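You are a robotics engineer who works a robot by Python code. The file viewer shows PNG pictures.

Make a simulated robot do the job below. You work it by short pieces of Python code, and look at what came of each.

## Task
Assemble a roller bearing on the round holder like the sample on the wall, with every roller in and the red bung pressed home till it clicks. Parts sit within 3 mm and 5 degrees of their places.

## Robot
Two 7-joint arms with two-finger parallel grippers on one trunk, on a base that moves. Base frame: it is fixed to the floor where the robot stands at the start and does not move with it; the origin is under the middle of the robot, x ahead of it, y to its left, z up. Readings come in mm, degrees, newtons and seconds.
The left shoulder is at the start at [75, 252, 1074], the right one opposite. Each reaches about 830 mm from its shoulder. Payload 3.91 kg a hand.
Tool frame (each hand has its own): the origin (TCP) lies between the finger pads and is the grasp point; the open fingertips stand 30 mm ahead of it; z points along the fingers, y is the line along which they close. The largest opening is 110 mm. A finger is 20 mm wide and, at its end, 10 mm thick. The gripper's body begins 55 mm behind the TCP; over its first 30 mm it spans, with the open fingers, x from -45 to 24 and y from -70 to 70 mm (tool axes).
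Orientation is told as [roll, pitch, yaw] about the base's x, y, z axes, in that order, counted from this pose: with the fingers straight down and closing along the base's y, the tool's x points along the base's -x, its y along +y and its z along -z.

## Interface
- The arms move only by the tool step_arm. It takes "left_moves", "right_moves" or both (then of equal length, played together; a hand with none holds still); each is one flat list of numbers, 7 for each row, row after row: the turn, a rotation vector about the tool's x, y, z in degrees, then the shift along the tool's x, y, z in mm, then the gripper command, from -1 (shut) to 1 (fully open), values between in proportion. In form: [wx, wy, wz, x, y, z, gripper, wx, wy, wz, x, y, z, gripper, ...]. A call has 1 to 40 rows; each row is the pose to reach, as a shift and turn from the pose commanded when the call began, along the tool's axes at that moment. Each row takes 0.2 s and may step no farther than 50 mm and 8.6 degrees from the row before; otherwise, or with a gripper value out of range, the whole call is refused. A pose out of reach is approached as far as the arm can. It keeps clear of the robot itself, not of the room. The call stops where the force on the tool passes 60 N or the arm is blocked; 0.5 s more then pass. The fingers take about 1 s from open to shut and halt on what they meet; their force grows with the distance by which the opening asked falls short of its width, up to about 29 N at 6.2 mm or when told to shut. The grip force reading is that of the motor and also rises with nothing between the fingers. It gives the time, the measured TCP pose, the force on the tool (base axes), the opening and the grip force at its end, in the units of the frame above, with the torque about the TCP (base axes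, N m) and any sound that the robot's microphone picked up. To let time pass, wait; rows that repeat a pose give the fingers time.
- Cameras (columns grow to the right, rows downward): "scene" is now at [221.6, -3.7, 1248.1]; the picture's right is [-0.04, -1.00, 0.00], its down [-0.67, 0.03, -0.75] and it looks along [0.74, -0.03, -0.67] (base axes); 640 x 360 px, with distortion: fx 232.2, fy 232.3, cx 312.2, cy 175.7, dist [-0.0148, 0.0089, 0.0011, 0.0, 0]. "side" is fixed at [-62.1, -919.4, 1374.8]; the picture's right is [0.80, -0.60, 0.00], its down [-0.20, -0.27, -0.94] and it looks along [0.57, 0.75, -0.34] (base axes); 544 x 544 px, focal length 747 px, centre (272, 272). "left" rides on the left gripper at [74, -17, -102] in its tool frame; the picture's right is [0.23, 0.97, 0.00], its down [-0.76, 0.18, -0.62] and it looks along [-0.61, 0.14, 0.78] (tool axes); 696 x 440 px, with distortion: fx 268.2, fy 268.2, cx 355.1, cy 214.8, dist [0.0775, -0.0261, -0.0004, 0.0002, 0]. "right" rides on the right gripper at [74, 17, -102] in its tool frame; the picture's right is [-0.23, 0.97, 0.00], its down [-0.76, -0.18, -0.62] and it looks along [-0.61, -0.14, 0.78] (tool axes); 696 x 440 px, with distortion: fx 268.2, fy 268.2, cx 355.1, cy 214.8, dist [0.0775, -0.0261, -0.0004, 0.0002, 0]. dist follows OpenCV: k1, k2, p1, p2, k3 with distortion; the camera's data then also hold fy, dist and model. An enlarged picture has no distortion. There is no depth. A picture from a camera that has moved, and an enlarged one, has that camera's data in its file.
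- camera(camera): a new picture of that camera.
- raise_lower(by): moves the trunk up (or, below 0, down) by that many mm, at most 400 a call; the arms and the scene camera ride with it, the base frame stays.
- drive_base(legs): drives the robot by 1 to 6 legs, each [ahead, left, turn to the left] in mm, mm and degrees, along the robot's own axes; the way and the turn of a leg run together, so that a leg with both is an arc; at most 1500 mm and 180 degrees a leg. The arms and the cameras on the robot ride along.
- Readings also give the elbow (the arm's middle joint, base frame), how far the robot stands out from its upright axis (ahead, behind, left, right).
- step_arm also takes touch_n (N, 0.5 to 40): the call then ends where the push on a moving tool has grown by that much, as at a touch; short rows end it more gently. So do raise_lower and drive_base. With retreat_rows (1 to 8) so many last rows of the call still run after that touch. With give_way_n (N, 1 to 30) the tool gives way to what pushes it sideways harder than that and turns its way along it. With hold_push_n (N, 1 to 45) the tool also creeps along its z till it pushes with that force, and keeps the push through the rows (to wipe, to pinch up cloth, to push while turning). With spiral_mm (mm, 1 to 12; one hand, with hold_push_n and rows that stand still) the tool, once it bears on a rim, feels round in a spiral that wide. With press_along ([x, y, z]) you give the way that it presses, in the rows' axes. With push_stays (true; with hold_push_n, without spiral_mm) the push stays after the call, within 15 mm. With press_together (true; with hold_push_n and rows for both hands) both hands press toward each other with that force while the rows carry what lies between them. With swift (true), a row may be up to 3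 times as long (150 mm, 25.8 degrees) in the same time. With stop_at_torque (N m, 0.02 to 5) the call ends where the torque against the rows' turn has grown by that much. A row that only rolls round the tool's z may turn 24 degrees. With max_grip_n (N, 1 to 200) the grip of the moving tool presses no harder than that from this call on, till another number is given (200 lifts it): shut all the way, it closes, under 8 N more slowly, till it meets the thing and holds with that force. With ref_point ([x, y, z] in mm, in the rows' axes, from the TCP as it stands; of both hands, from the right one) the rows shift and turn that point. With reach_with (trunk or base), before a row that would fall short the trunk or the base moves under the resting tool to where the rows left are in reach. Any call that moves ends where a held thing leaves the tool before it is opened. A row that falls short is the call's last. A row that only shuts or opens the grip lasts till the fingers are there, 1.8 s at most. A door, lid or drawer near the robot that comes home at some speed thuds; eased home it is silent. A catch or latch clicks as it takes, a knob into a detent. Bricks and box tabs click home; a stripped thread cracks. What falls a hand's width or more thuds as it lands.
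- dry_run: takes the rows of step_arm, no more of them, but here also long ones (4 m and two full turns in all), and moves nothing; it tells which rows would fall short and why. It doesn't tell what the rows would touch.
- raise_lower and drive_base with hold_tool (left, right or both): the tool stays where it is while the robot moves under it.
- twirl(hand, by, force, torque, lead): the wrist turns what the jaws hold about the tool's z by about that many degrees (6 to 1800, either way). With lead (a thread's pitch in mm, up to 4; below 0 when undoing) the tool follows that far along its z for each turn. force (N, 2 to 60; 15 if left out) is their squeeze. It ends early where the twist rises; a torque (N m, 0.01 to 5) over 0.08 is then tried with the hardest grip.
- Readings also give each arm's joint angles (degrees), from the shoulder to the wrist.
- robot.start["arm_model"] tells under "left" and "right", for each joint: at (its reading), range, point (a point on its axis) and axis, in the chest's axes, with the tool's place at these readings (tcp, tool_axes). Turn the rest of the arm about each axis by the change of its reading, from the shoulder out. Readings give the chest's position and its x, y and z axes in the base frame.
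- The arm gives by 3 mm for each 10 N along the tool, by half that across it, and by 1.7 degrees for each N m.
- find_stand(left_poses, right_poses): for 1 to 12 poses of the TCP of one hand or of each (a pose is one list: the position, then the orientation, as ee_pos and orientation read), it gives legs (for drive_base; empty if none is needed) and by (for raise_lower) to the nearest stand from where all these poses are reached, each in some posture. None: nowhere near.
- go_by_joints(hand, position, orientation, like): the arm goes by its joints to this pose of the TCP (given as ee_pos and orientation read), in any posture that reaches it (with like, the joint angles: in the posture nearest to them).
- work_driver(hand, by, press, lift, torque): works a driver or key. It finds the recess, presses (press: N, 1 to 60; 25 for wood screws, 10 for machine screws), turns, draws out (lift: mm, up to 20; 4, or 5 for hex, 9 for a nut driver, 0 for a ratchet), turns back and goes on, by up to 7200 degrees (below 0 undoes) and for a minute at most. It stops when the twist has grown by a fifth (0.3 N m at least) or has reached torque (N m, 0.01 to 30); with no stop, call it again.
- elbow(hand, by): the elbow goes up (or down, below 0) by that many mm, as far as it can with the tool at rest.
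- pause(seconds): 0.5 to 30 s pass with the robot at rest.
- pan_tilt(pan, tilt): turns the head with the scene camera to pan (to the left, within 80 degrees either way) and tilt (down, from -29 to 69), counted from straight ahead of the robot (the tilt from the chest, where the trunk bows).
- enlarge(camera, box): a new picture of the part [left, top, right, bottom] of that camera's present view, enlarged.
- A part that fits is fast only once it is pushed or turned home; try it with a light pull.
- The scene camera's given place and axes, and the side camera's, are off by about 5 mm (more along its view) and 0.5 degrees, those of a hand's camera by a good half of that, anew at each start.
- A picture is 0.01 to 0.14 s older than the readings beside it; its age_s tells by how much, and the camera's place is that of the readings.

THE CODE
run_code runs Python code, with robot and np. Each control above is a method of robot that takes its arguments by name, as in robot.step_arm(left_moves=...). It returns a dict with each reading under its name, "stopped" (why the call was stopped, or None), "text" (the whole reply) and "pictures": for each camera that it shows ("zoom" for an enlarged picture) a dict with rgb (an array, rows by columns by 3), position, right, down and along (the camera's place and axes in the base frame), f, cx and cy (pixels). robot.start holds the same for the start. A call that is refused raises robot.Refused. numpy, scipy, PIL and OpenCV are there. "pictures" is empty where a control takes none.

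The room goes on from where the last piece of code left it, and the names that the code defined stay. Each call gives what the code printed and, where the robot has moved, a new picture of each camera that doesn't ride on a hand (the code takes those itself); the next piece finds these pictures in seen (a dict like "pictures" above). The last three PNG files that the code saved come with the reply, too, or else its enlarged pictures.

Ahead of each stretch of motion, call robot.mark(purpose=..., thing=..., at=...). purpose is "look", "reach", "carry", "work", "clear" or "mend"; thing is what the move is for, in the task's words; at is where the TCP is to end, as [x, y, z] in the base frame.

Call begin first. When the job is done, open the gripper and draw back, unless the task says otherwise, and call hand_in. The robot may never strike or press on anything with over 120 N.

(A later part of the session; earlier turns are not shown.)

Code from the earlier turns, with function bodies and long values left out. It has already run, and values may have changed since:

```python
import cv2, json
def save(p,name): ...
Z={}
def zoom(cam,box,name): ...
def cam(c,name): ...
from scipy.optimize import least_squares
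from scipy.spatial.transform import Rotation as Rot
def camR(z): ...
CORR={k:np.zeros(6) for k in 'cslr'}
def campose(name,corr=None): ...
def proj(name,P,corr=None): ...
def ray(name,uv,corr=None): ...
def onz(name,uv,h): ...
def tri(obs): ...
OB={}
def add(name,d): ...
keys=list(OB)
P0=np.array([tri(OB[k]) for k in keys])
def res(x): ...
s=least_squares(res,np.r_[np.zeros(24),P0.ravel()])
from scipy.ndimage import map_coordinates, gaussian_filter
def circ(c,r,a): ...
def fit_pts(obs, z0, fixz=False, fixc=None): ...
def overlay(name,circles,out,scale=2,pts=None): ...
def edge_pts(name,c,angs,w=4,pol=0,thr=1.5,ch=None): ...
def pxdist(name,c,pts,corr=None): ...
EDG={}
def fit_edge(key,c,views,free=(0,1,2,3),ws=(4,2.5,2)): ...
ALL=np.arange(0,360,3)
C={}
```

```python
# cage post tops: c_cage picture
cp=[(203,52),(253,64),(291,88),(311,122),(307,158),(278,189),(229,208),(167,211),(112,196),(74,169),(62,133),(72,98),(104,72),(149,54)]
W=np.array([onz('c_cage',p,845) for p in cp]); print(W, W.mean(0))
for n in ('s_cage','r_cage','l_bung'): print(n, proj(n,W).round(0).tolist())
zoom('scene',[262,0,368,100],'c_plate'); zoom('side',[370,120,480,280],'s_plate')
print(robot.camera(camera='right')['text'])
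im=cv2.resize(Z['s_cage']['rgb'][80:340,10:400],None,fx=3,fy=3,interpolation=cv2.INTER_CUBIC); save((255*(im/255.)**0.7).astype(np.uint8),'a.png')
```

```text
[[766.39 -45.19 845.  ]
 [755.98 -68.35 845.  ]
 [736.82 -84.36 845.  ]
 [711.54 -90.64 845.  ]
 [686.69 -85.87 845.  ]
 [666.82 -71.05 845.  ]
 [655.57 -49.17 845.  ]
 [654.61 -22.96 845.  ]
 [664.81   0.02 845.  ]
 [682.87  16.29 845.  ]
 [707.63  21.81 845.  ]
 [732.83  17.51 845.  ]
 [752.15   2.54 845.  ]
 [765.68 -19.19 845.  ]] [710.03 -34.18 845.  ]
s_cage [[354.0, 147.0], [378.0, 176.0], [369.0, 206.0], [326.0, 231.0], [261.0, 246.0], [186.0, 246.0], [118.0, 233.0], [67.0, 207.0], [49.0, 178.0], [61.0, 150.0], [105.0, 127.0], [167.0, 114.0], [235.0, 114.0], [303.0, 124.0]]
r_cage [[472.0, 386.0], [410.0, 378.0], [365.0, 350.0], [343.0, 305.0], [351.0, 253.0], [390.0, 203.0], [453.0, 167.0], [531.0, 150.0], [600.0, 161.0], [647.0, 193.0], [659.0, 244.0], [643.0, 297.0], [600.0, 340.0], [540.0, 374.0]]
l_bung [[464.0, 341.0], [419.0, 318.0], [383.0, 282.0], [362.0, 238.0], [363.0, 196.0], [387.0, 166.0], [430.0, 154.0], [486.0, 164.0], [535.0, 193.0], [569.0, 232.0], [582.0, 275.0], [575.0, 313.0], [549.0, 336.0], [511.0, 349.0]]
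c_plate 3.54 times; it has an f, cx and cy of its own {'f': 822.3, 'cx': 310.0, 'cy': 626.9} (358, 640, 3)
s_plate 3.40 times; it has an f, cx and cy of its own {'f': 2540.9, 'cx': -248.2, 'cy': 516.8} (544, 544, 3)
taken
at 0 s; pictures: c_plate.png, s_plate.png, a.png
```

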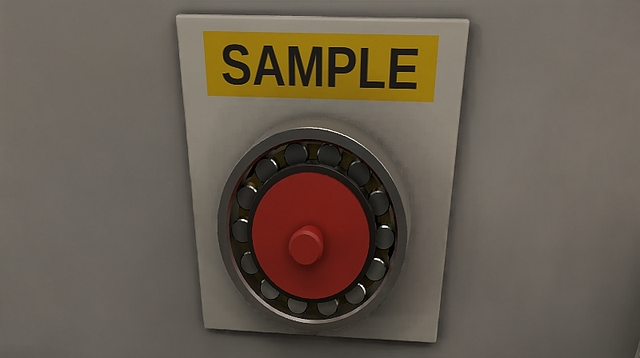

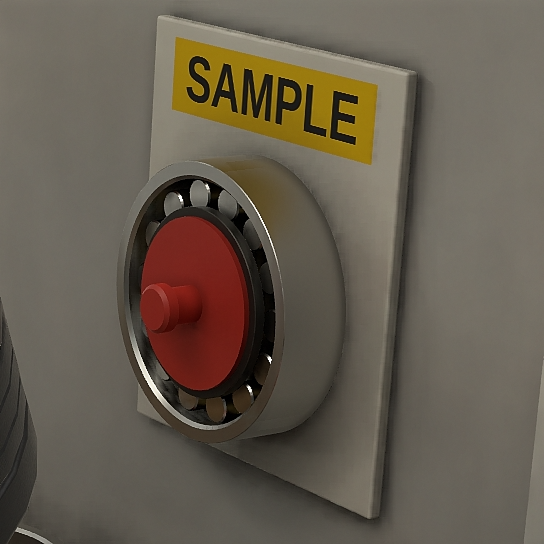

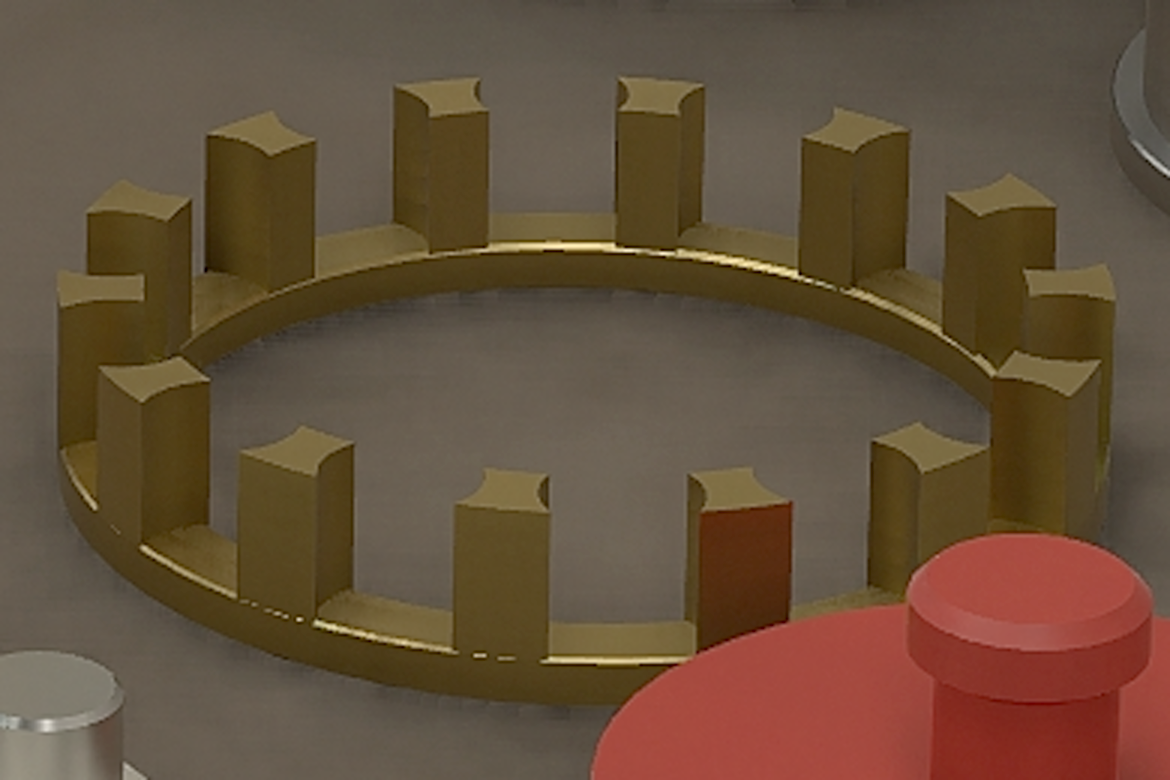

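```python
sp=[(1002,195),(1070,283),(1046,374),(927,447),(737,490),(507,491),(299,450),(154,378),(102,288),(139,203),(262,134),(446,96),(657,96),(853,131)]
sp=[((u+.5)/3-.5+10,(v+.5)/3-.5+80) for u,v in sp]
add('c_cage',{f'p{i}':p for i,p in enumerate(cp)}); add('s_cage',{f'p{i}':p for i,p in enumerate(sp)})
add('r_cage',{'p3':(347,302),'p4':(355,250),'p5':(394,200),'p6':(457,162),'p7':(533,146),'p8':(601,156),'p9':(650,189),'p10':(664,239),'p11':(648,293),'p12':(604,338)})
add('c_plate',{'y0':(203,31),'y1':(439,35),'y2':(434,102),'y3':(207,96),'SK':(305,247)}); add('s_plate',{'y0':(175,37),'y1':(378,84),'y2':(372,165),'y3':(172,109),'SK':(153,308)})
def bundle():
    keys=list(OB); P0=np.array([tri(OB[k]) for k in keys])
    def res(x):
        corr={k:x[6*i:6*i+6] for i,k in enumerate('cslr')}
        P=x[24:].reshape(-1,3); r=[]
        for k,p in zip(keys,P):
            for n,uv in OB[k]: r+=list((proj(n,p,corr)[0]-uv)/0.8)
        zz=np.array([p[2] for k,p in zip(keys,P) if k[0] in '012']); r+=list((zz-zz.mean())/.2)
        zz=np.array([p[2] for k,p in zip(keys,P) if k[0]=='p']); r+=list((zz-zz.mean())/.3)
        zz=np.array([p[2] for k,p in zip(keys,P) if k in 'ABCD']); r+=list((zz-zz.mean())/.2)
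        for k in 'cs': r+=list(corr[k]/np.array([3,3,6,.3,.3,.3]))
        for k in 'lr': r+=list(corr[k]/np.array([1.7,1.7,3,.17,.17,.17]))
        return np.array(r)
    s=least_squares(res,np.r_[np.concatenate([CORR[k] for k in 'cslr']),P0.ravel()],loss='soft_l1')
    print(s.x[:24].reshape(4,6), np.sqrt(np.mean(s.fun[:-24]**2)))
    for i,k in enumerate('cslr'): CORR[k]=s.x[6*i:6*i+6].copy()
    return dict(zip(keys,s.x[24:].reshape(-1,3)))
PT=bundle()
for k in PT: print(k,PT[k])
W=np.array([PT[f'p{i}'] for i in range(14)]); cc=W.mean(0); print(cc, np.linalg.norm(W-cc,axis=1), (np.degrees(np.arctan2(W[:,1]-cc[1],W[:,0]-cc[0])))%(360/14))
```

```text
[[-1.11 -0.07 10.03  0.63  0.65  0.32]
 [-1.05  0.06  1.1  -0.11  0.23 -0.08]
 [ 0.57 -0.14 -0.69 -0.04 -0.02 -0.02]
 [-1.17  0.53  0.36  0.14  0.16 -0.08]] 0.5820651117874747
20 [596.34 -10.79 850.71]
21 [591.79 -48.5  850.72]
22 [586.59 -85.87 850.67]
23 [ 581.95 -123.18  850.69]
10 [558.74  -5.93 850.69]
11 [554.24 -43.54 850.69]
12 [549.35 -80.95 850.74]
13 [ 544.63 -118.55  850.66]
14 [ 539.92 -156.13  850.76]
00 [521.45  -1.38 850.68]
01 [516.76 -39.02 850.74]
02 [511.91 -76.5  850.72]
03 [ 507.7  -114.64  850.69]
04 [ 502.5  -151.58  850.64]
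A [685.77 189.55 833.09]
B [663.47  73.78 833.17]
C [547.85  95.65 833.18]
D [570.09 211.83 833.14]
K [ 669.8  -148.37  862.95]
p0 [762.53 -44.03 845.57]
p1 [752.02 -67.06 845.52]
p2 [733.31 -83.18 845.36]
p3 [709.27 -89.55 845.32]
p4 [684.88 -84.95 845.24]
p5 [664.56 -70.08 845.43]
p6 [652.76 -48.25 845.56]
p7 [652.17 -22.78 845.29]
p8 [662.33  -0.16 845.33]
p9 [680.64  16.56 845.26]
p10 [704.51  22.45 845.59]
p11 [729.68  18.25 845.53]
p12 [749.82   3.3  845.36]
p13 [761.98 -18.44 845.33]
y0 [ 954.25   52.21 1159.38]
y1 [ 924.   -113.06 1159.56]
y2 [ 923.81 -113.48 1119.81]
y3 [ 955.64   52.95 1119.72]
SK [ 875.    -17.97 1035.53]
[707.18 -33.42 845.41] [56.36 56.05 56.21 56.17 56.15 56.21 56.4  56.03 55.84 56.59 55.93 56.36 56.28 56.82] [14.87 14.56 14.85 15.   15.17 14.99 15.24 14.77 14.87 15.1  15.58 15.04 15.01 15.29]
at 0 s; pictures: none, as the robot has not moved
```

```python
def show(k,x): print(k,x[0],round(x[1],2)); C[k]=x[0]; return x[0]
show('in_o',fit_pts([(n,p) for n,p in EDG['in_o'][1][:2]]+[('s_rings',[(291,290),(400,253),(507,297),(400,335)]*20)],850))
C['in_o']=fit_edge('in_o',C['in_o'],[('c_black',ALL),('c_rings',ALL),('s_rings',ALL)])
C['in_i']=fit_edge('in_i',np.r_[C['in_o'][:3],39.3],[('c_black',ALL),('c_rings',ALL),('s_rings',ALL)])
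show('out_o',fit_pts([('c_rings',[(78,155),(240,66),(366,125),(200,217)]),('s_rings',[(322,190),(160,240),(260,145),(260,229)])],850))
C['out_o']=fit_edge('out_o',C['out_o'],[('c_rings',ALL),('s_rings',np.arange(230,400,3))])
C['out_i']=fit_edge('out_i',np.r_[C['out_o'][:3]-[0,0,1.4],64.5],[('c_rings',ALL),('s_rings',np.arange(230,400,3))])
show('bl_o',fit_pts([('c_black',[(336,140),(430,94),(532,152),(440,201)]),('s_black',[(127,250),(280,192),(463,277),(310,334)])],840))
C['bl_o']=fit_edge('bl_o',C['bl_o'],[('c_black',ALL),('s_black',ALL)])
C['bl_i']=fit_edge('bl_i',np.r_[C['bl_o'][:3],39.5],[('c_black',ALL),('s_black',ALL)])
show('boss',fit_pts([(n,p) for n,p in EDG['boss'][1]],845))
show('bung',fit_pts([(n,p) for n,p in EDG['bung'][1]],838))
show('flange',fit_pts([('c_black',[(65,143),(252,143),(160,193)]),('s_rings',[(280,352),(512,357),(400,396)])],830))
show('flange_b',fit_pts([('c_black',[(160,201),(100,187),(220,187)]),('s_rings',[(400,407),(320,395),(480,394)])],825,fixc=C['flange'][:2]))
def up3(p): return ((p[0]+.5)/3-.5+10,(p[1]+.5)/3-.5+80)
show('cage_in',fit_pts([('s_cage',[up3(p) for p in[(550,247),(760,266),(920,320),(230,312),(350,268)]]),('c_cage',[(175,90),(130,96),(225,98),(90,119),(265,119)]),('r_cage',[(440,334),(500,331),(560,314),(605,275)])],828,fixc=cc[:2]))
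show('cage_out',fit_pts([('s_cage',[up3(p) for p in[(620,661),(380,638),(190,577),(80,495)]]),('c_cage',[(198,252),(138,247),(255,238)]),('r_cage',[(485,108),(560,108),(410,135)])],828,fixc=cc[:2]))
# table points
print('rest corner',tri([('c_black',(484,232)),('s_black',(214,381))]),tri([('c_black',(504,233)),('s_black',(236,393))]),tri([('c_black',(384,226)),('s_black',(108,315))]))
overlay('s_rings',[C[k] for k in('in_o','in_i','out_o','out_i','bung','flange','flange_b','cage_in','cage_out')],'b.png')
im=cv2.resize(Z['s_tray']['rgb'][70:250,10:350],None,fx=4,fy=4,interpolation=cv2.INTER_CUBIC); save((255*(im/255.)**0.55).astype(np.uint8),'a.png')
im=cv2.resize(Z['r_holder']['rgb'],None,fx=2,fy=2,interpolation=cv2.INTER_CUBIC); save((255*(im/255.)**0.55).astype(np.uint8),'c.png')
```

```text
in_o [860.7  -32.41 853.67  46.74] 0.62
in_o [860.31 -32.39 853.91  46.59] n [120, 120, 98] med 0.16
in_i [860.31 -32.4  853.47  39.46] n [120, 120, 120] med 0.26
out_o [857.08 120.09 860.64  73.74] 1.14
out_o [858.17 120.81 860.41  74.23] n [119, 41] med 0.21
out_i [858.77 120.94 858.61  64.85] n [115, 46] med 0.36
bl_o [ 832.59 -174.74  839.01   50.46] 0.68
bl_o [ 832.71 -174.68  838.91   50.54] n [115, 120] med 0.32
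bl_i [ 832.82 -174.7   838.54   39.48] n [117, 118] med 0.25
boss [616.58 142.59 845.46  36.66] 1.81
bung [ 670.25 -148.15  838.26   45.66] 1.15
flange [860.4  -32.5  827.34  50.52] 0.65
flange_b [ 821.4  5778.52  819.67   46.28] 2.49
cage_in [  740.96 16657.16   828.31    49.29] 3.19
cage_out [  651.31 -5313.7    827.57    61.17] 1.02
rest corner [ 779.41 -192.73  821.61] [ 778.08 -202.48  821.9 ] [ 785.8  -143.33  822.05]
at 0 s; pictures: b.png, a.png, c.png
```

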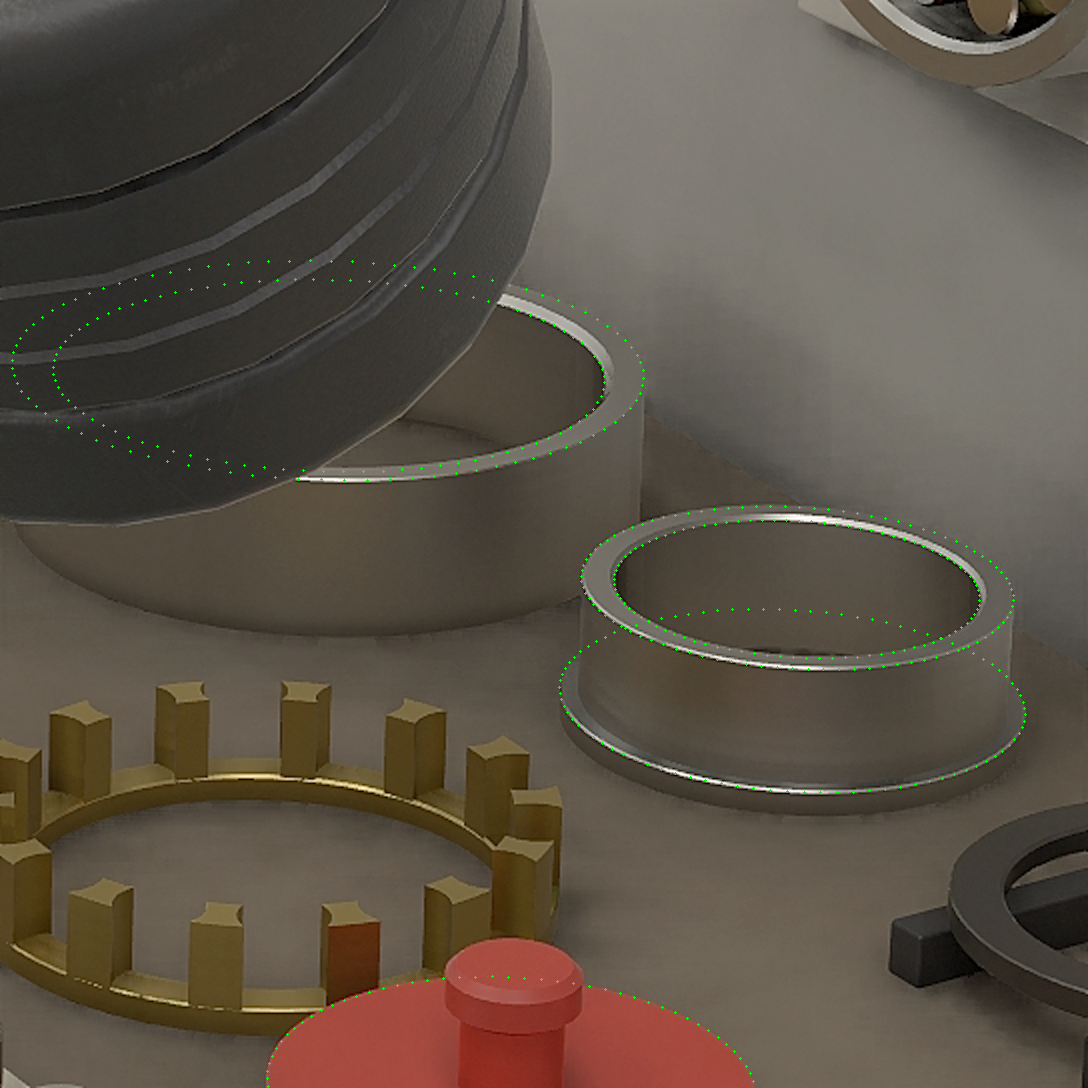

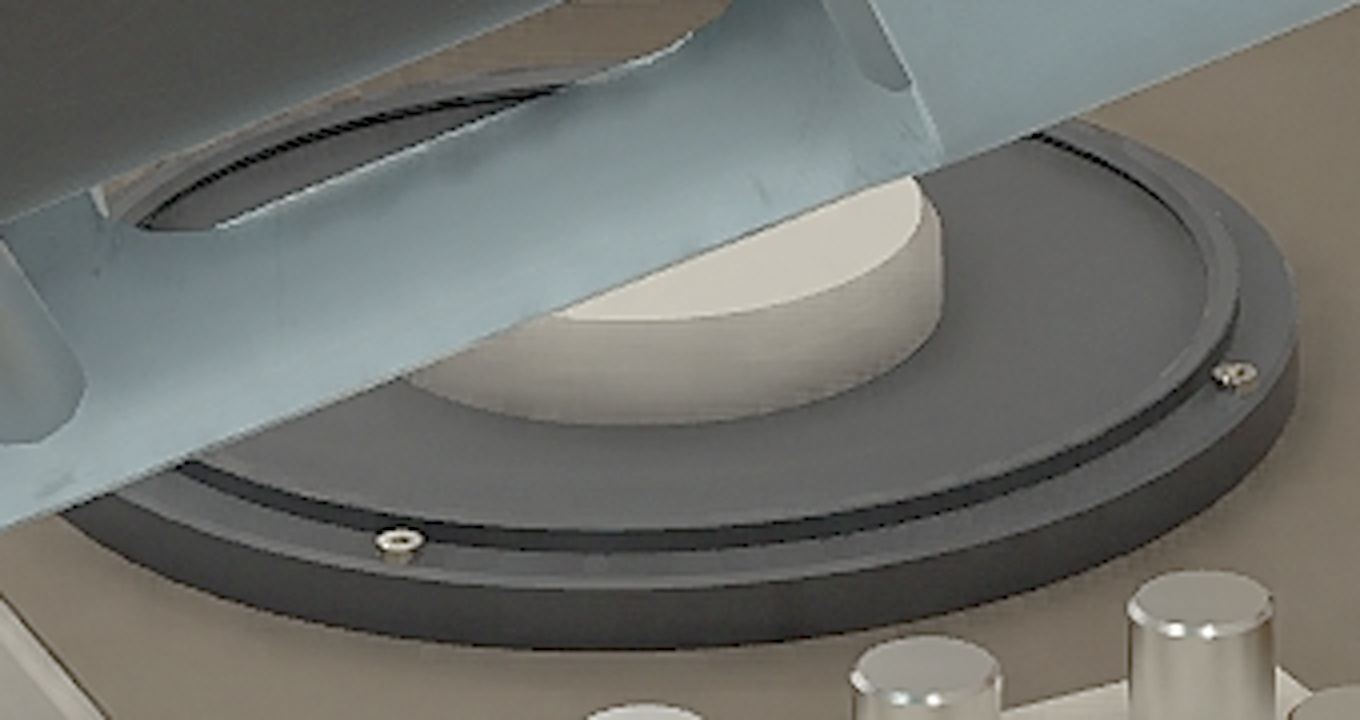

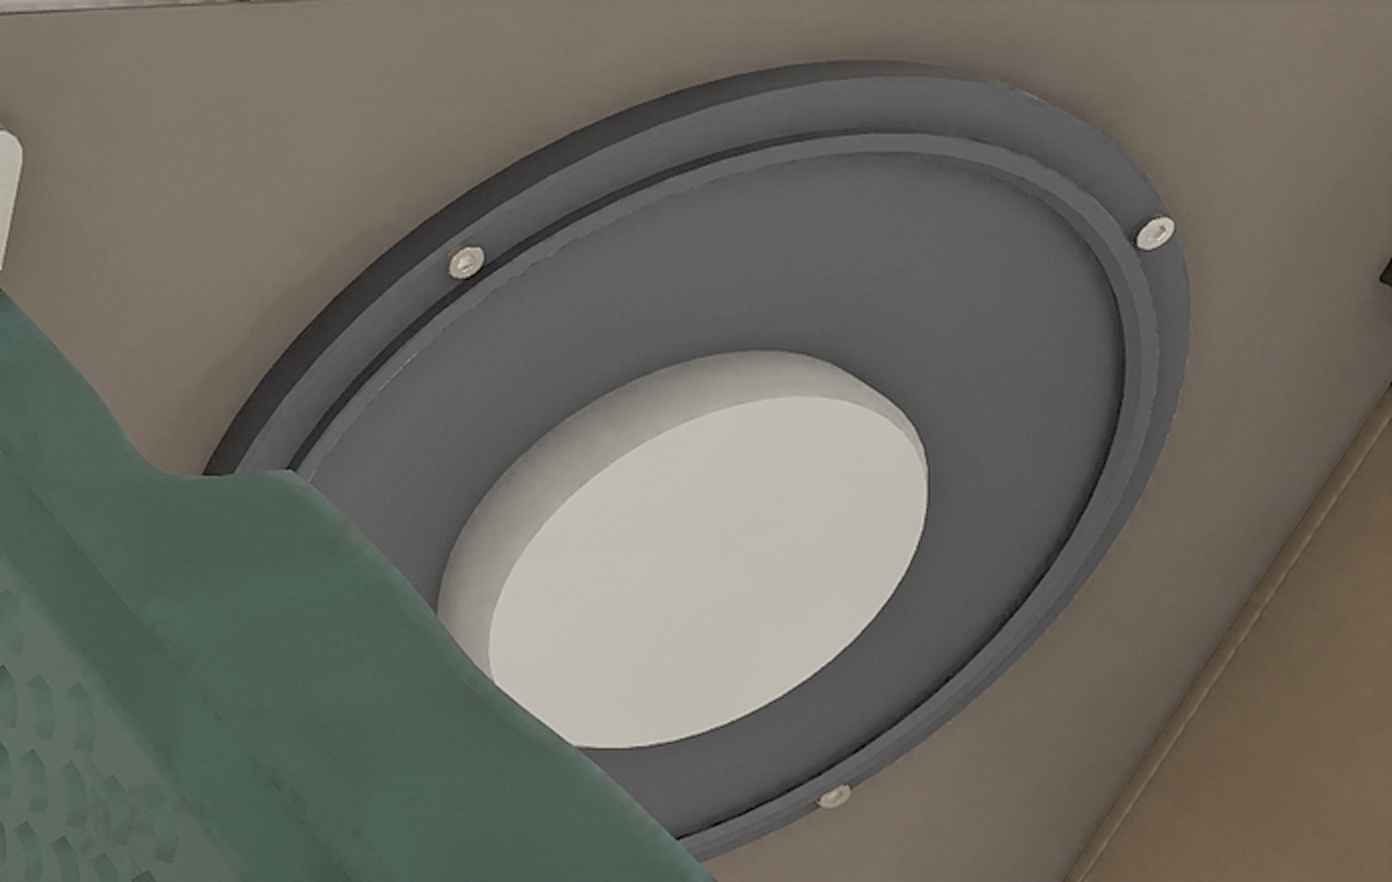

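```python
C['cage_in']=fit_edge('cage_in',[cc[0],cc[1],827.3,51.3],[('s_cage',np.arange(-10,120,2),1),('c_cage',np.arange(-70,70,2),1),('r_cage',np.arange(-60,90,2),1)],free=(2,3))
C['cage_out']=fit_edge('cage_out',[cc[0],cc[1],827.3,61.2],[('s_cage',np.arange(160,250,2),-1),('c_cage',np.arange(110,250,2),-1),('r_cage',np.arange(130,260,2),-1)],free=(2,3))
for k in('03','13','12','22'):
    fit_edge('r'+k,np.r_[PT[k],8.8],[('c_tray',ALL),('r_tray',ALL),('s_tray',ALL)])
zoom('side',[70,0,270,240],'s_wrist')
L=np.array(robot.start['left_ee_pos'])
overlay('s_wrist',[np.r_[L+[0,0,h],50] for h in (55,100,135,190,240)],'a.png',pts=[L,L+[0,55,-30],L+[0,-55,-30]])
Pl=[[616,142,885,0,0,0],[503,-152,872,0,0,0],[560,142,885,0,0,-80],[672,142,885,0,0,0],[790,121,872,0,0,-90],[817,-32,870,0,0,-90]]
print(robot.find_stand(left_poses=Pl)['text'])
print(robot.find_stand(left_poses=Pl[:5],right_poses=[[833,-175,860,0,0,0],[616,142,895,0,0,0]])['text'])
print(robot.find_stand(left_poses=Pl+[[833,-175,860,0,0,0]])['text'])
print(robot.find_stand(right_poses=[[p[0],p[1],p[2],0,0,-p[5]] for p in Pl]+[[833,-175,860,0,0,0]])['text'])
```

```text
cage_in [707.18 -33.42 827.3   50.36] n [65, 70, 75] med 0.34
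cage_out [707.18 -33.42 827.22  61.14] n [38, 56, 51] med 0.27
r03 [ 507.35 -114.59  850.36    8.66] n [92, 117, 103] med 0.52
r13 [ 544.49 -118.5   850.14    8.78] n [89, 113, 94] med 0.39
r12 [549.19 -81.06 851.22   8.06] n [113, 105, 102] med 0.37
r22 [586.49 -85.73 851.26   8.04] n [113, 100, 100] med 0.38
s_wrist 2.27 times; it has an f, cx and cy of its own {'f': 1693.9, 'cx': 503.2, 'cy': 616.5} (544, 544, 3)
legs: [[150.0, -150.0, 0.0], [0.0, 0.0, -15.0]]
by: 0.0
legs: [[225.0, 0.0, 0.0]]
by: 0.0
legs: [[150.0, -225.0, 0.0], [0.0, 0.0, -15.0]]
by: -100.0
legs: [[150.0, 150.0, 0.0], [0.0, 0.0, 30.0]]
by: -200.0
at 0 s; pictures: scene, side, s_wrist.png, a.png
```

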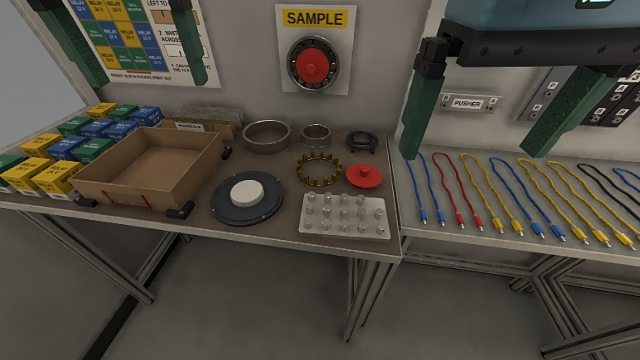

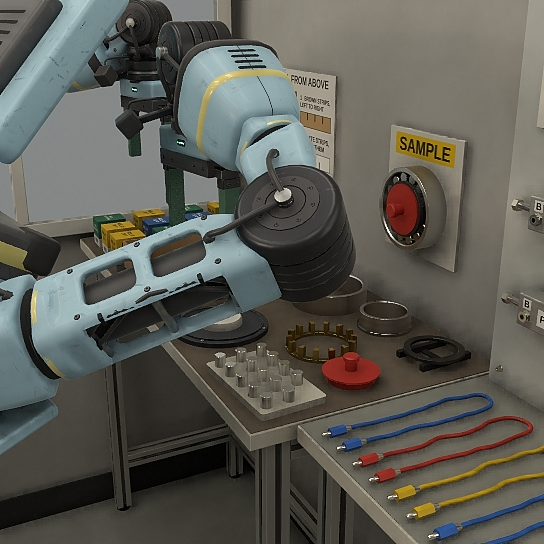

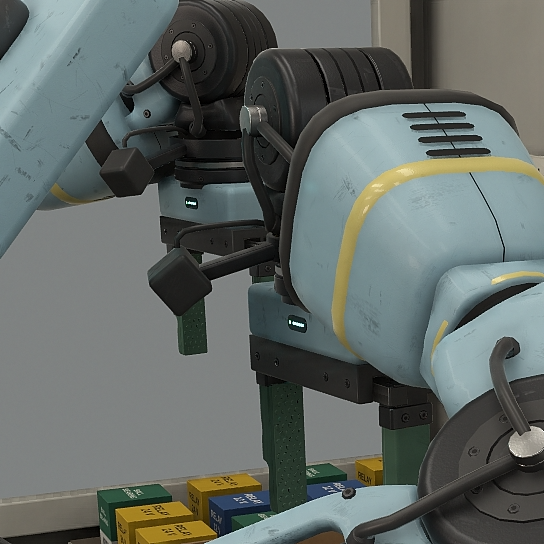

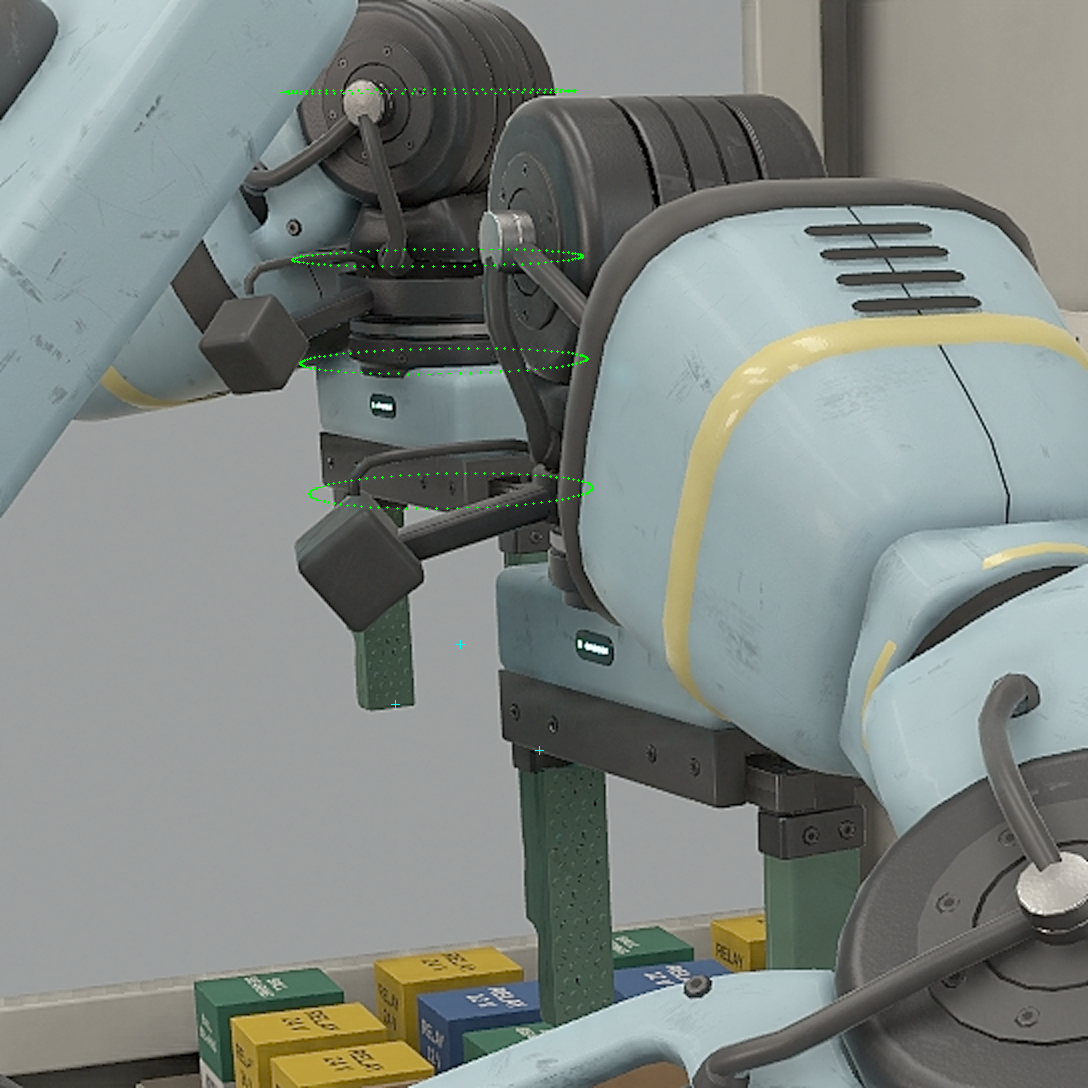

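```python
AM=robot.start['arm_model']
R0=np.diag([-1.,1,-1])
def Rrpy(o): return Rot.from_euler('xyz',o,degrees=True).as_matrix()@R0
def rpy(R): return Rot.from_matrix(R@R0.T).as_euler('xyz',degrees=True)
def rv(a,t):
    a=a/np.linalg.norm(a); K=np.array([[0,-a[2],a[1]],[a[2],0,-a[0]],[-a[1],a[0],0]]); return np.eye(3)+np.sin(t)*K+(1-np.cos(t))*K@K
def fk(h,q):
    m=AM[h]; R=np.eye(3); t=np.zeros(3); pts=[]
    for i in range(7):
        p=np.array(m['point'][i]); pts.append(R@p+t); Ri=rv(np.array(m['axis'][i]),np.radians(q[i]-m['at'][i]))
        t=R@(p-Ri@p)+t; R=R@Ri
    return R@np.array(m['tcp'])+t, R@np.array(m['tool_axes']).T, pts
CP=np.array(robot.start['chest position']); CR=np.array(robot.start['chest axes']).T
p,R,_=fk('left',AM['left']['at']); print(CP+CR@p, rpy(CR@R))
def ik(h,P,Rt,cp,cr,q0):
    lo,hi=np.array(AM[h]['range']).T; Pc=cr.T@(np.array(P)-cp); Rc=cr.T@Rt
    def f(q):
        p,R,_=fk(h,q); E=R@Rc.T
        return np.r_[p-Pc,200*(E-np.eye(3)).ravel(),0.3*((q-(lo+hi)/2)/((hi-lo)/2))**3]
    s=least_squares(f,np.clip(q0,lo+4,hi-4),bounds=(lo+3,hi-3),max_nfev=40); return s.x,np.linalg.norm(s.fun[:12])
print('edge',onz('s_tray',(272,520),822), [onz('r0',p,822) for p in[(347,101),(690,82)]], onz('l0',(620,205),822))
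print('legs',tri([('r0',(361,45)),]+[('r0',(361,45.1))]) if 0 else '', onz('r0',(361,45),0), onz('r0',(345,68),0))
Z['c0']=robot.start['pictures']['scene']; print(onz('c0',(347,341),0),onz('c0',(363,326),0),onz('c0',(152,303),0))
poses={'in':([856,-32,865],[0,-25,0]),'in2':([612,142,875],[0,-25,0]),'cage':([651,-33,865],[0,0,0]),'r04':([503,-152,872],[0,0,0]),'r04b':([503,-152,872],[0,0,-60]),'r23':([582,-123,872],[0,0,-30]),'out':([792,140,865],[0,0,-105]),'blk':([825,-175,860],[0,-20,0]),'blk2':([606,142,895],[0,-20,0]),'bung':([670,-148,875],[0,0,0]),'bung2':([616,142,935],[0,0,0]),'pk':([655,182,925],[0,0,45])}
for base in ([130,0,0],[150,-60,-10],[170,0,-10]):
    Rz=rv(np.array([0,0,1.]),np.radians(base[2])); cp=np.r_[base[:2],0]+Rz@CP; cr=Rz@CR
    for h in('left','right'):
        o=[]
        for k,(P,O) in poses.items():
            q,e=ik(h,P,Rrpy(O),cp,cr,np.array([100,30,-70,70,-60,80,-90.])); o.append(f'{k}:{e:.0f}/{q[3]:.0f}')
        print(base,h,' '.join(o))
```

```text
[ 517.53  185.3  1166.09] [-0.03 -0.01  0.05]
edge [ 451.38 -182.3   822.  ] [array([ 442.88, -178.89,  822.  ]), array([533.65, 285.11, 822.  ])] [646.96 752.04 822.  ]
legs  [ 483.22 -153.9     0.  ] [ 543.38 -233.73    0.  ]
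[ 489.64 -161.96    0.  ] [ 545.21 -244.43    0.  ] [676.07 786.64   0.  ]
[130, 0, 0] left in:0/22 in2:0/126 cage:0/79 r04:0/88 r04b:0/88 r23:0/79 out:183/104 blk:62/33 blk2:0/124 bung:0/45 bung2:0/107 pk:0/100
[130, 0, 0] right in:0/45 in2:0/85 cage:0/89 r04:0/132 r04b:0/132 r23:0/114 out:59/27 blk:0/69 blk2:0/83 bung:0/95 bung2:0/65 pk:16/48
[150, -60, -10] left in:0/73 in2:2/141 cage:0/105 r04:0/113 r04b:0/113 r23:0/106 out:179/116 blk:0/49 blk2:0/140 bung:0/84 bung2:0/124 pk:0/116
[150, -60, -10] right in:28/32 in2:56/81 cage:0/72 r04:0/122 r04b:0/122 r23:0/102 out:137/48 blk:0/53 blk2:57/79 bung:0/83 bung2:70/68 pk:112/65
[170, 0, -10] left in:0/70 in2:6/141 cage:0/101 r04:0/103 r04b:0/103 r23:0/98 out:156/116 blk:0/36 blk2:0/141 bung:0/76 bung2:0/126 pk:0/120
[170, 0, -10] right in:0/40 in2:6/83 cage:0/87 r04:0/131 r04b:0/131 r23:0/112 out:88/45 blk:0/66 blk2:6/82 bung:0/93 bung2:17/68 pk:59/65
at 0 s; pictures: none, as the robot has not moved
```

```python
def chest_for(base):
    Rz=rv(np.array([0,0,1.]),np.radians(base[2])); return np.r_[base[:2],0]+Rz@CP, Rz@CR
q0=np.array([100,30,-70,70,-60,80,-90.])
for base in ([115,-55,-18],):
    cp,cr=chest_for(base)
    T={'in':([853,-32,865],[0,-20,0]),'in-15':([853,-30,865],[0,-20,-15]),'in2':([609,142,875],[0,-20,0]),'in2-15':([609,142,925],[0,-20,-15]),'blk':([825,-172,860],[0,-15,-15]),'blk0':([832,-175,860],[0,0,-15]),'blk2':([606,142,895],[0,-15,-15]),'out75':([792,140,865],[0,0,75]),'out0':([858,190,865],[0,0,0]),'out-45':([809,170,865],[0,0,-45]),'bung':([670,-148,875],[0,0,0])}
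    for y in(-90,-60,-30,0,45,90,120): T[f'tray{y}']=([550,-80,875],[0,0,y]); T[f'pk{y}']=([616,142,925],[0,0,y])
    for k,(P,O) in T.items():
        q,e=ik('left',P,Rrpy(O),cp,cr,q0); print(k,q.round(0),round(e,1),(cp+cr@fk('left',q)[2][3]).round(0))
```

```text
in [ 121.   31.  -95.   69. -106.   74. -120.] 0.0 [ 594.  207. 1069.]
in-15 [ 122.   33.  -96.   71. -102.   69. -136.] 0.0 [ 592.  222. 1072.]
in2 [ 107.   78.  -79.  139. -114.   86. -101.] 0.0 [ 453.  437. 1055.]
in2-15 [ 109.   81.  -71.  138. -103.   86. -120.] 0.0 [ 439.  446. 1068.]
blk [ 120.    9.  -94.   49.  -99.   75. -136.] 0.0 [ 588.   83. 1065.]
blk0 [ 119.   -7.  -88.   11.  -93.   86. -159.] 15.7 [ 550.   -8. 1062.]
blk2 [ 108.   80.  -75.  136. -103.   85. -121.] 0.0 [ 446.  442. 1062.]
out75 [121.  54. -92.  80. -90.  87. -61.] 0.0 [ 551.  332. 1070.]
out0 [ 121.   47.  -92.   55.  -89.   87. -154.] 0.0 [ 569.  297. 1069.]
out-45 [ 131.   56. -108.   88.  -90.   79. -169.] 55.5 [ 540.  347. 1100.]
bung [125.  21. -96.  85. -87.  85. -98.] 0.0 [ 597.  151. 1089.]
tray-90 [ 126.   34.  -96.  119.  -89.   85. -167.] 0.0 [ 591.  225. 1093.]
pk-90 [ 104.   61.  -59.  135.  -89.  112. -169.] 99.0 [ 520.  372. 1033.]
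tray-60 [ 126.   34.  -96.  119.  -89.   85. -137.] 0.0 [ 591.  225. 1092.]
pk-60 [  97.   69.  -53.  124.  -90.  106. -169.] 4.6 [ 486.  407. 1031.]
tray-30 [ 125.   34.  -95.  119.  -89.   86. -107.] 0.0 [ 591.  225. 1087.]
pk-30 [ 122.   73.  -83.  124.  -86.   96. -141.] 0.0 [ 480.  417. 1080.]
tray0 [126.  34. -97. 119. -89.  84. -77.] 0.0 [ 591.  224. 1095.]
pk0 [ 123.   73.  -84.  124.  -85.   96. -111.] 0.0 [ 480.  417. 1081.]
tray45 [126.  34. -97. 119. -89.  84. -32.] 0.0 [ 591.  224. 1095.]
pk45 [123.  73. -84. 124. -85.  96. -66.] 0.0 [ 480.  417. 1081.]
tray90 [126.  34. -97. 119. -89.  84.  13.] 0.0 [ 591.  224. 1095.]
pk90 [123.  73. -84. 124. -85.  96. -21.] 0.0 [ 480.  417. 1081.]
tray120 [126.  34. -97. 119. -89.  84.  43.] 0.0 [ 591.  224. 1095.]
pk120 [123.  73. -84. 124. -85.  96.   9.] 0.0 [ 480.  417. 1081.]
at 0 s; pictures: none, as the robot has not moved
```

```python
print('box corners',tri([('c0',(171,193)),('l0',(414,133))]),tri([('c0',(220,133)),('l0',(352,232))]))
robot.mark(purpose='reach',thing='inner ring',at=[665,-40,1167])
r=robot.drive_base(legs=[[122,-37,-18]]); print(r['text'])
r=robot.pan_tilt(pan=38,tilt=48); print(r['text'])
LAST=r
```

```text
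box corners [572.23 284.81 888.07] [768.92 232.98 906.7 ]
time_s: 1.7
left_ee_pos: [663.7, -35.8, 1165.8]
left_orientation: [0.0, 0.0, -17.6]
left_wrist_force: [1.0, -0.3, -0.8]
left_ft_torque: [0.0, 0.0, -0.02]
left_gripper_width: 110.1
left_finger_force: 0.1
left_joint angles: [148.6, 30.5, -81.4, 79.8, -69.2, 115.2, -124.2]
left_elbow: [555.1, 218.7, 1216.5]
right_ee_pos: [449.3, -325.7, 1139.2]
right_orientation: [0.0, 0.0, -17.6]
right_wrist_force: [0.4, 0.5, -0.4]
right_ft_torque: [0.01, -0.02, 0.02]
right_gripper_width: 110.0
right_finger_force: 0.0
right_joint angles: [142.1, 35.3, -68.1, 107.7, -61.2, 115.2, -97.7]
right_elbow: [307.0, -561.2, 1184.1]
trunk travel left (down, up): [-338.0, 176.0]
robot x, y, heading: [112.2, -54.1, -17.6]
stands out: [571.0, 309.0, 468.0, 494.0]
chest position: [169.2, -73.2, 1084.3]
chest axes: [[0.8124, -0.2578, -0.523], [0.3026, 0.9531, 0.0003], [0.4984, -0.1585, 0.8524]]
head pan, tilt: [-2.4, 41.8]
time_s: 3.2
left_ee_pos: [663.5, -35.6, 1166.1]
left_orientation: [0.0, 0.0, -17.6]
left_wrist_force: [-0.9, -0.4, 0.4]
left_ft_torque: [0.0, 0.02, 0.0]
left_gripper_width: 110.1
left_finger_force: 0.2
left_joint angles: [148.6, 30.5, -81.4, 79.8, -69.2, 115.2, -124.2]
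left_elbow: [555.1, 218.7, 1216.5]
right_ee_pos: [449.0, -325.4, 1139.6]
right_orientation: [0.0, 0.0, -17.6]
right_wrist_force: [-0.5, 0.5, 0.0]
right_ft_torque: [0.01, -0.03, 0.01]
right_gripper_width: 110.0
right_finger_force: 0.0
right_joint angles: [142.1, 35.3, -68.1, 107.7, -61.2, 115.2, -97.7]
right_elbow: [307.8, -562.1, 1187.0]
trunk travel left (down, up): [-338.0, 176.0]
robot x, y, heading: [112.5, -54.2, -17.6]
stands out: [570.0, 309.0, 468.0, 494.0]
chest position: [169.0, -72.9, 1084.4]
chest axes: [[0.8126, -0.2583, -0.5224], [0.3029, 0.953, 0.0], [0.4979, -0.1582, 0.8527]]
head pan, tilt: [38.0, 48.0]
at 3 s; pictures: scene, side
```

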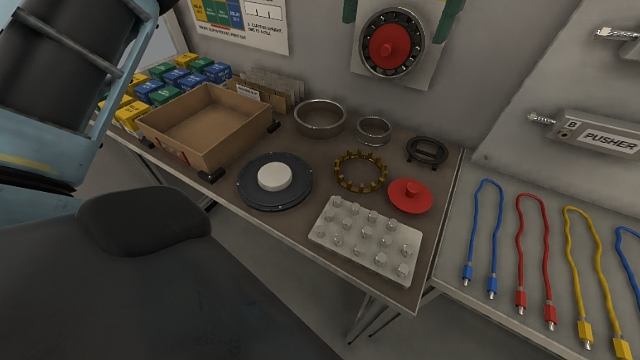

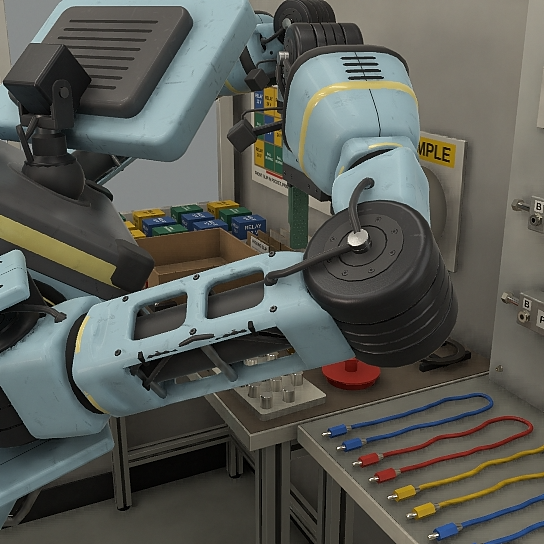

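```python
POSE={}
def zoom_at(cam_,P,half,name):
    # enlarge round base-frame point P, half width in px
    full=cam(cam_,name[0]+'_full'); u,v=proj(name[0]+'_full',P)[0]; H,W=full['rgb'].shape[:2]
    hh=half*H/W; u=np.clip(u,half,W-half); v=np.clip(v,hh,H-hh)
    POSE[name]=(np.array(LAST['left_ee_pos']),np.array(LAST['left_orientation']))
    return zoom(cam_,[int(u-half),int(v-hh),int(u+half),int(v+hh)],name)
z=cam('left','l1'); print({k:v for k,v in z.items() if k!='rgb'})
print(Rrpy(LAST['left_orientation']).T@(z['position']-LAST['left_ee_pos']))
zoom_at('scene',[616,142,840],55,'c1_holder'); zoom_at('scene',[690,-80,840],62,'c1_cage'); zoom_at('scene',[550,-80,840],85,'c1_tray'); zoom_at('scene',[850,-100,840],55,'c1_black'); zoom_at('scene',[850,60,840],55,'c1_rings'); zoom_at('scene',[900,-18,1035],65,'c1_sample')
zoom_at('left',[707,-33,840],70,'l1_cage'); zoom_at('left',[616,142,840],110,'l1_holder')
save(Z['l1'],'a.png'); save(Z['l1_cage'],'b.png'); overlay('c1_sample',[],'c.png')
```

```text
{'position': array([ 587. ,  -30.4, 1269.7]), 'right': array([ 0.08,  1.  , -0.  ]), 'down': array([ 0.78, -0.06,  0.62]), 'along': array([ 0.62, -0.05, -0.78]), 'f': 268.2, 'cx': 355.1, 'cy': 214.8, 'fy': 268.2, 'dist': array([ 0.08, -0.03, -0.  ,  0.  ,  0.  ]), 'model': 'radial', 'age_s': 0.029}
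[  74.49  -18.17 -103.6 ]
c1_holder 5.77 times; it has an f, cx and cy of its own {'f': 1339.9, 'cx': 540.9, 'cy': 183.7} (358, 640, 3)
c1_cage 5.10 times; it has an f, cx and cy of its own {'f': 1184.2, 'cx': -17.1, 'cy': 167.8} (358, 640, 3)
c1_tray 3.72 times; it has an f, cx and cy of its own {'f': 864.3, 'cx': 126.1, 'cy': -30.8} (358, 640, 3)
c1_black 5.73 times; it has an f, cx and cy of its own {'f': 1331.0, 'cx': -168.5, 'cy': 402.3} (358, 640, 3)
c1_rings 5.75 times; it has an f, cx and cy of its own {'f': 1334.6, 'cx': 170.9, 'cy': 477.1} (358, 640, 3)
c1_sample 4.83 times; it has an f, cx and cy of its own {'f': 1121.6, 'cx': -39.3, 'cy': 807.3} (358, 640, 3)
l1_cage 5.02 times; it has an f, cx and cy of its own {'f': 1346.9, 'cx': 328.6, 'cy': 788.0} (441, 696, 3)
l1_holder 3.27 times; it has an f, cx and cy of its own {'f': 877.7, 'cx': -92.4, 'cy': 677.0} (441, 696, 3)
at 3 s; pictures: a.png, b.png, c.png
```

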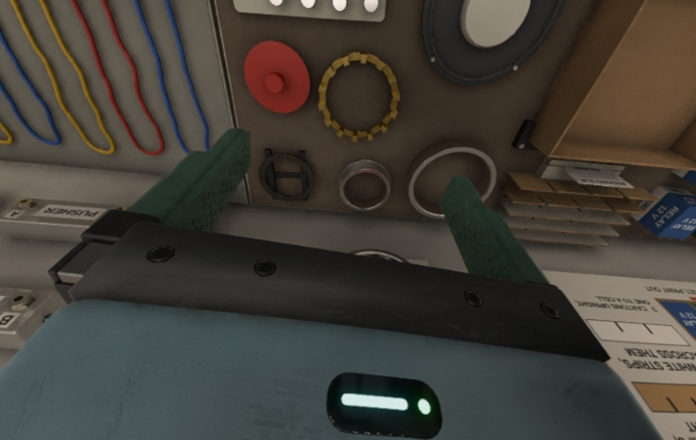

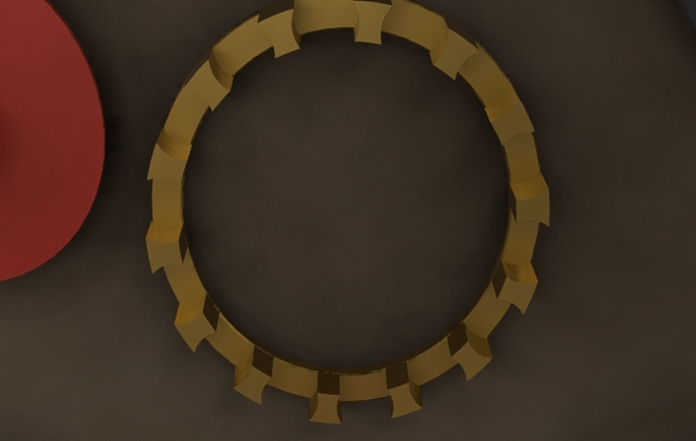

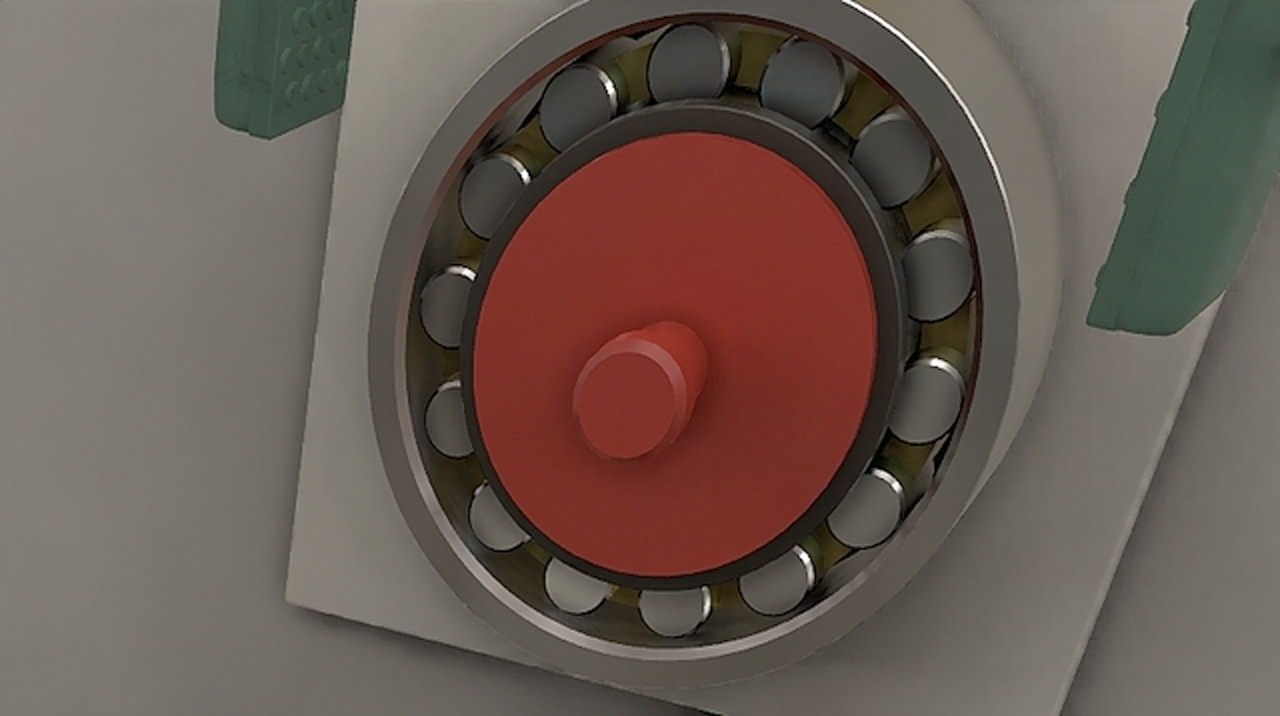

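```python
zoom_at('left',[847,-100,845],82,'l1_in'); zoom_at('left',[858,121,850],75,'l1_out'); zoom_at('left',[690,-80,840],95,'l1_cage')
names=['in_o','in_i','out_o','out_i','bl_o','bl_i','bung','boss','flange']
PTS=np.array(list(PT.values()))
overlay('l1_in',[C[k] for k in names],'a.png',pts=PTS)
overlay('l1_cage',[C[k] for k in names],'b.png',pts=PTS)
overlay('c1_cage',[C[k] for k in names],'c.png',pts=PTS)
```

```text
l1_in 4.27 times; it has an f, cx and cy of its own {'f': 1144.1, 'cx': 461.2, 'cy': 354.4} (441, 696, 3)
l1_out 4.67 times; it has an f, cx and cy of its own {'f': 1252.5, 'cx': -84.9, 'cy': 374.3} (441, 696, 3)
l1_cage 3.72 times; it has an f, cx and cy of its own {'f': 996.8, 'cx': 449.4, 'cy': 671.6} (441, 696, 3)
at 3 s; pictures: a.png, b.png, c.png
```

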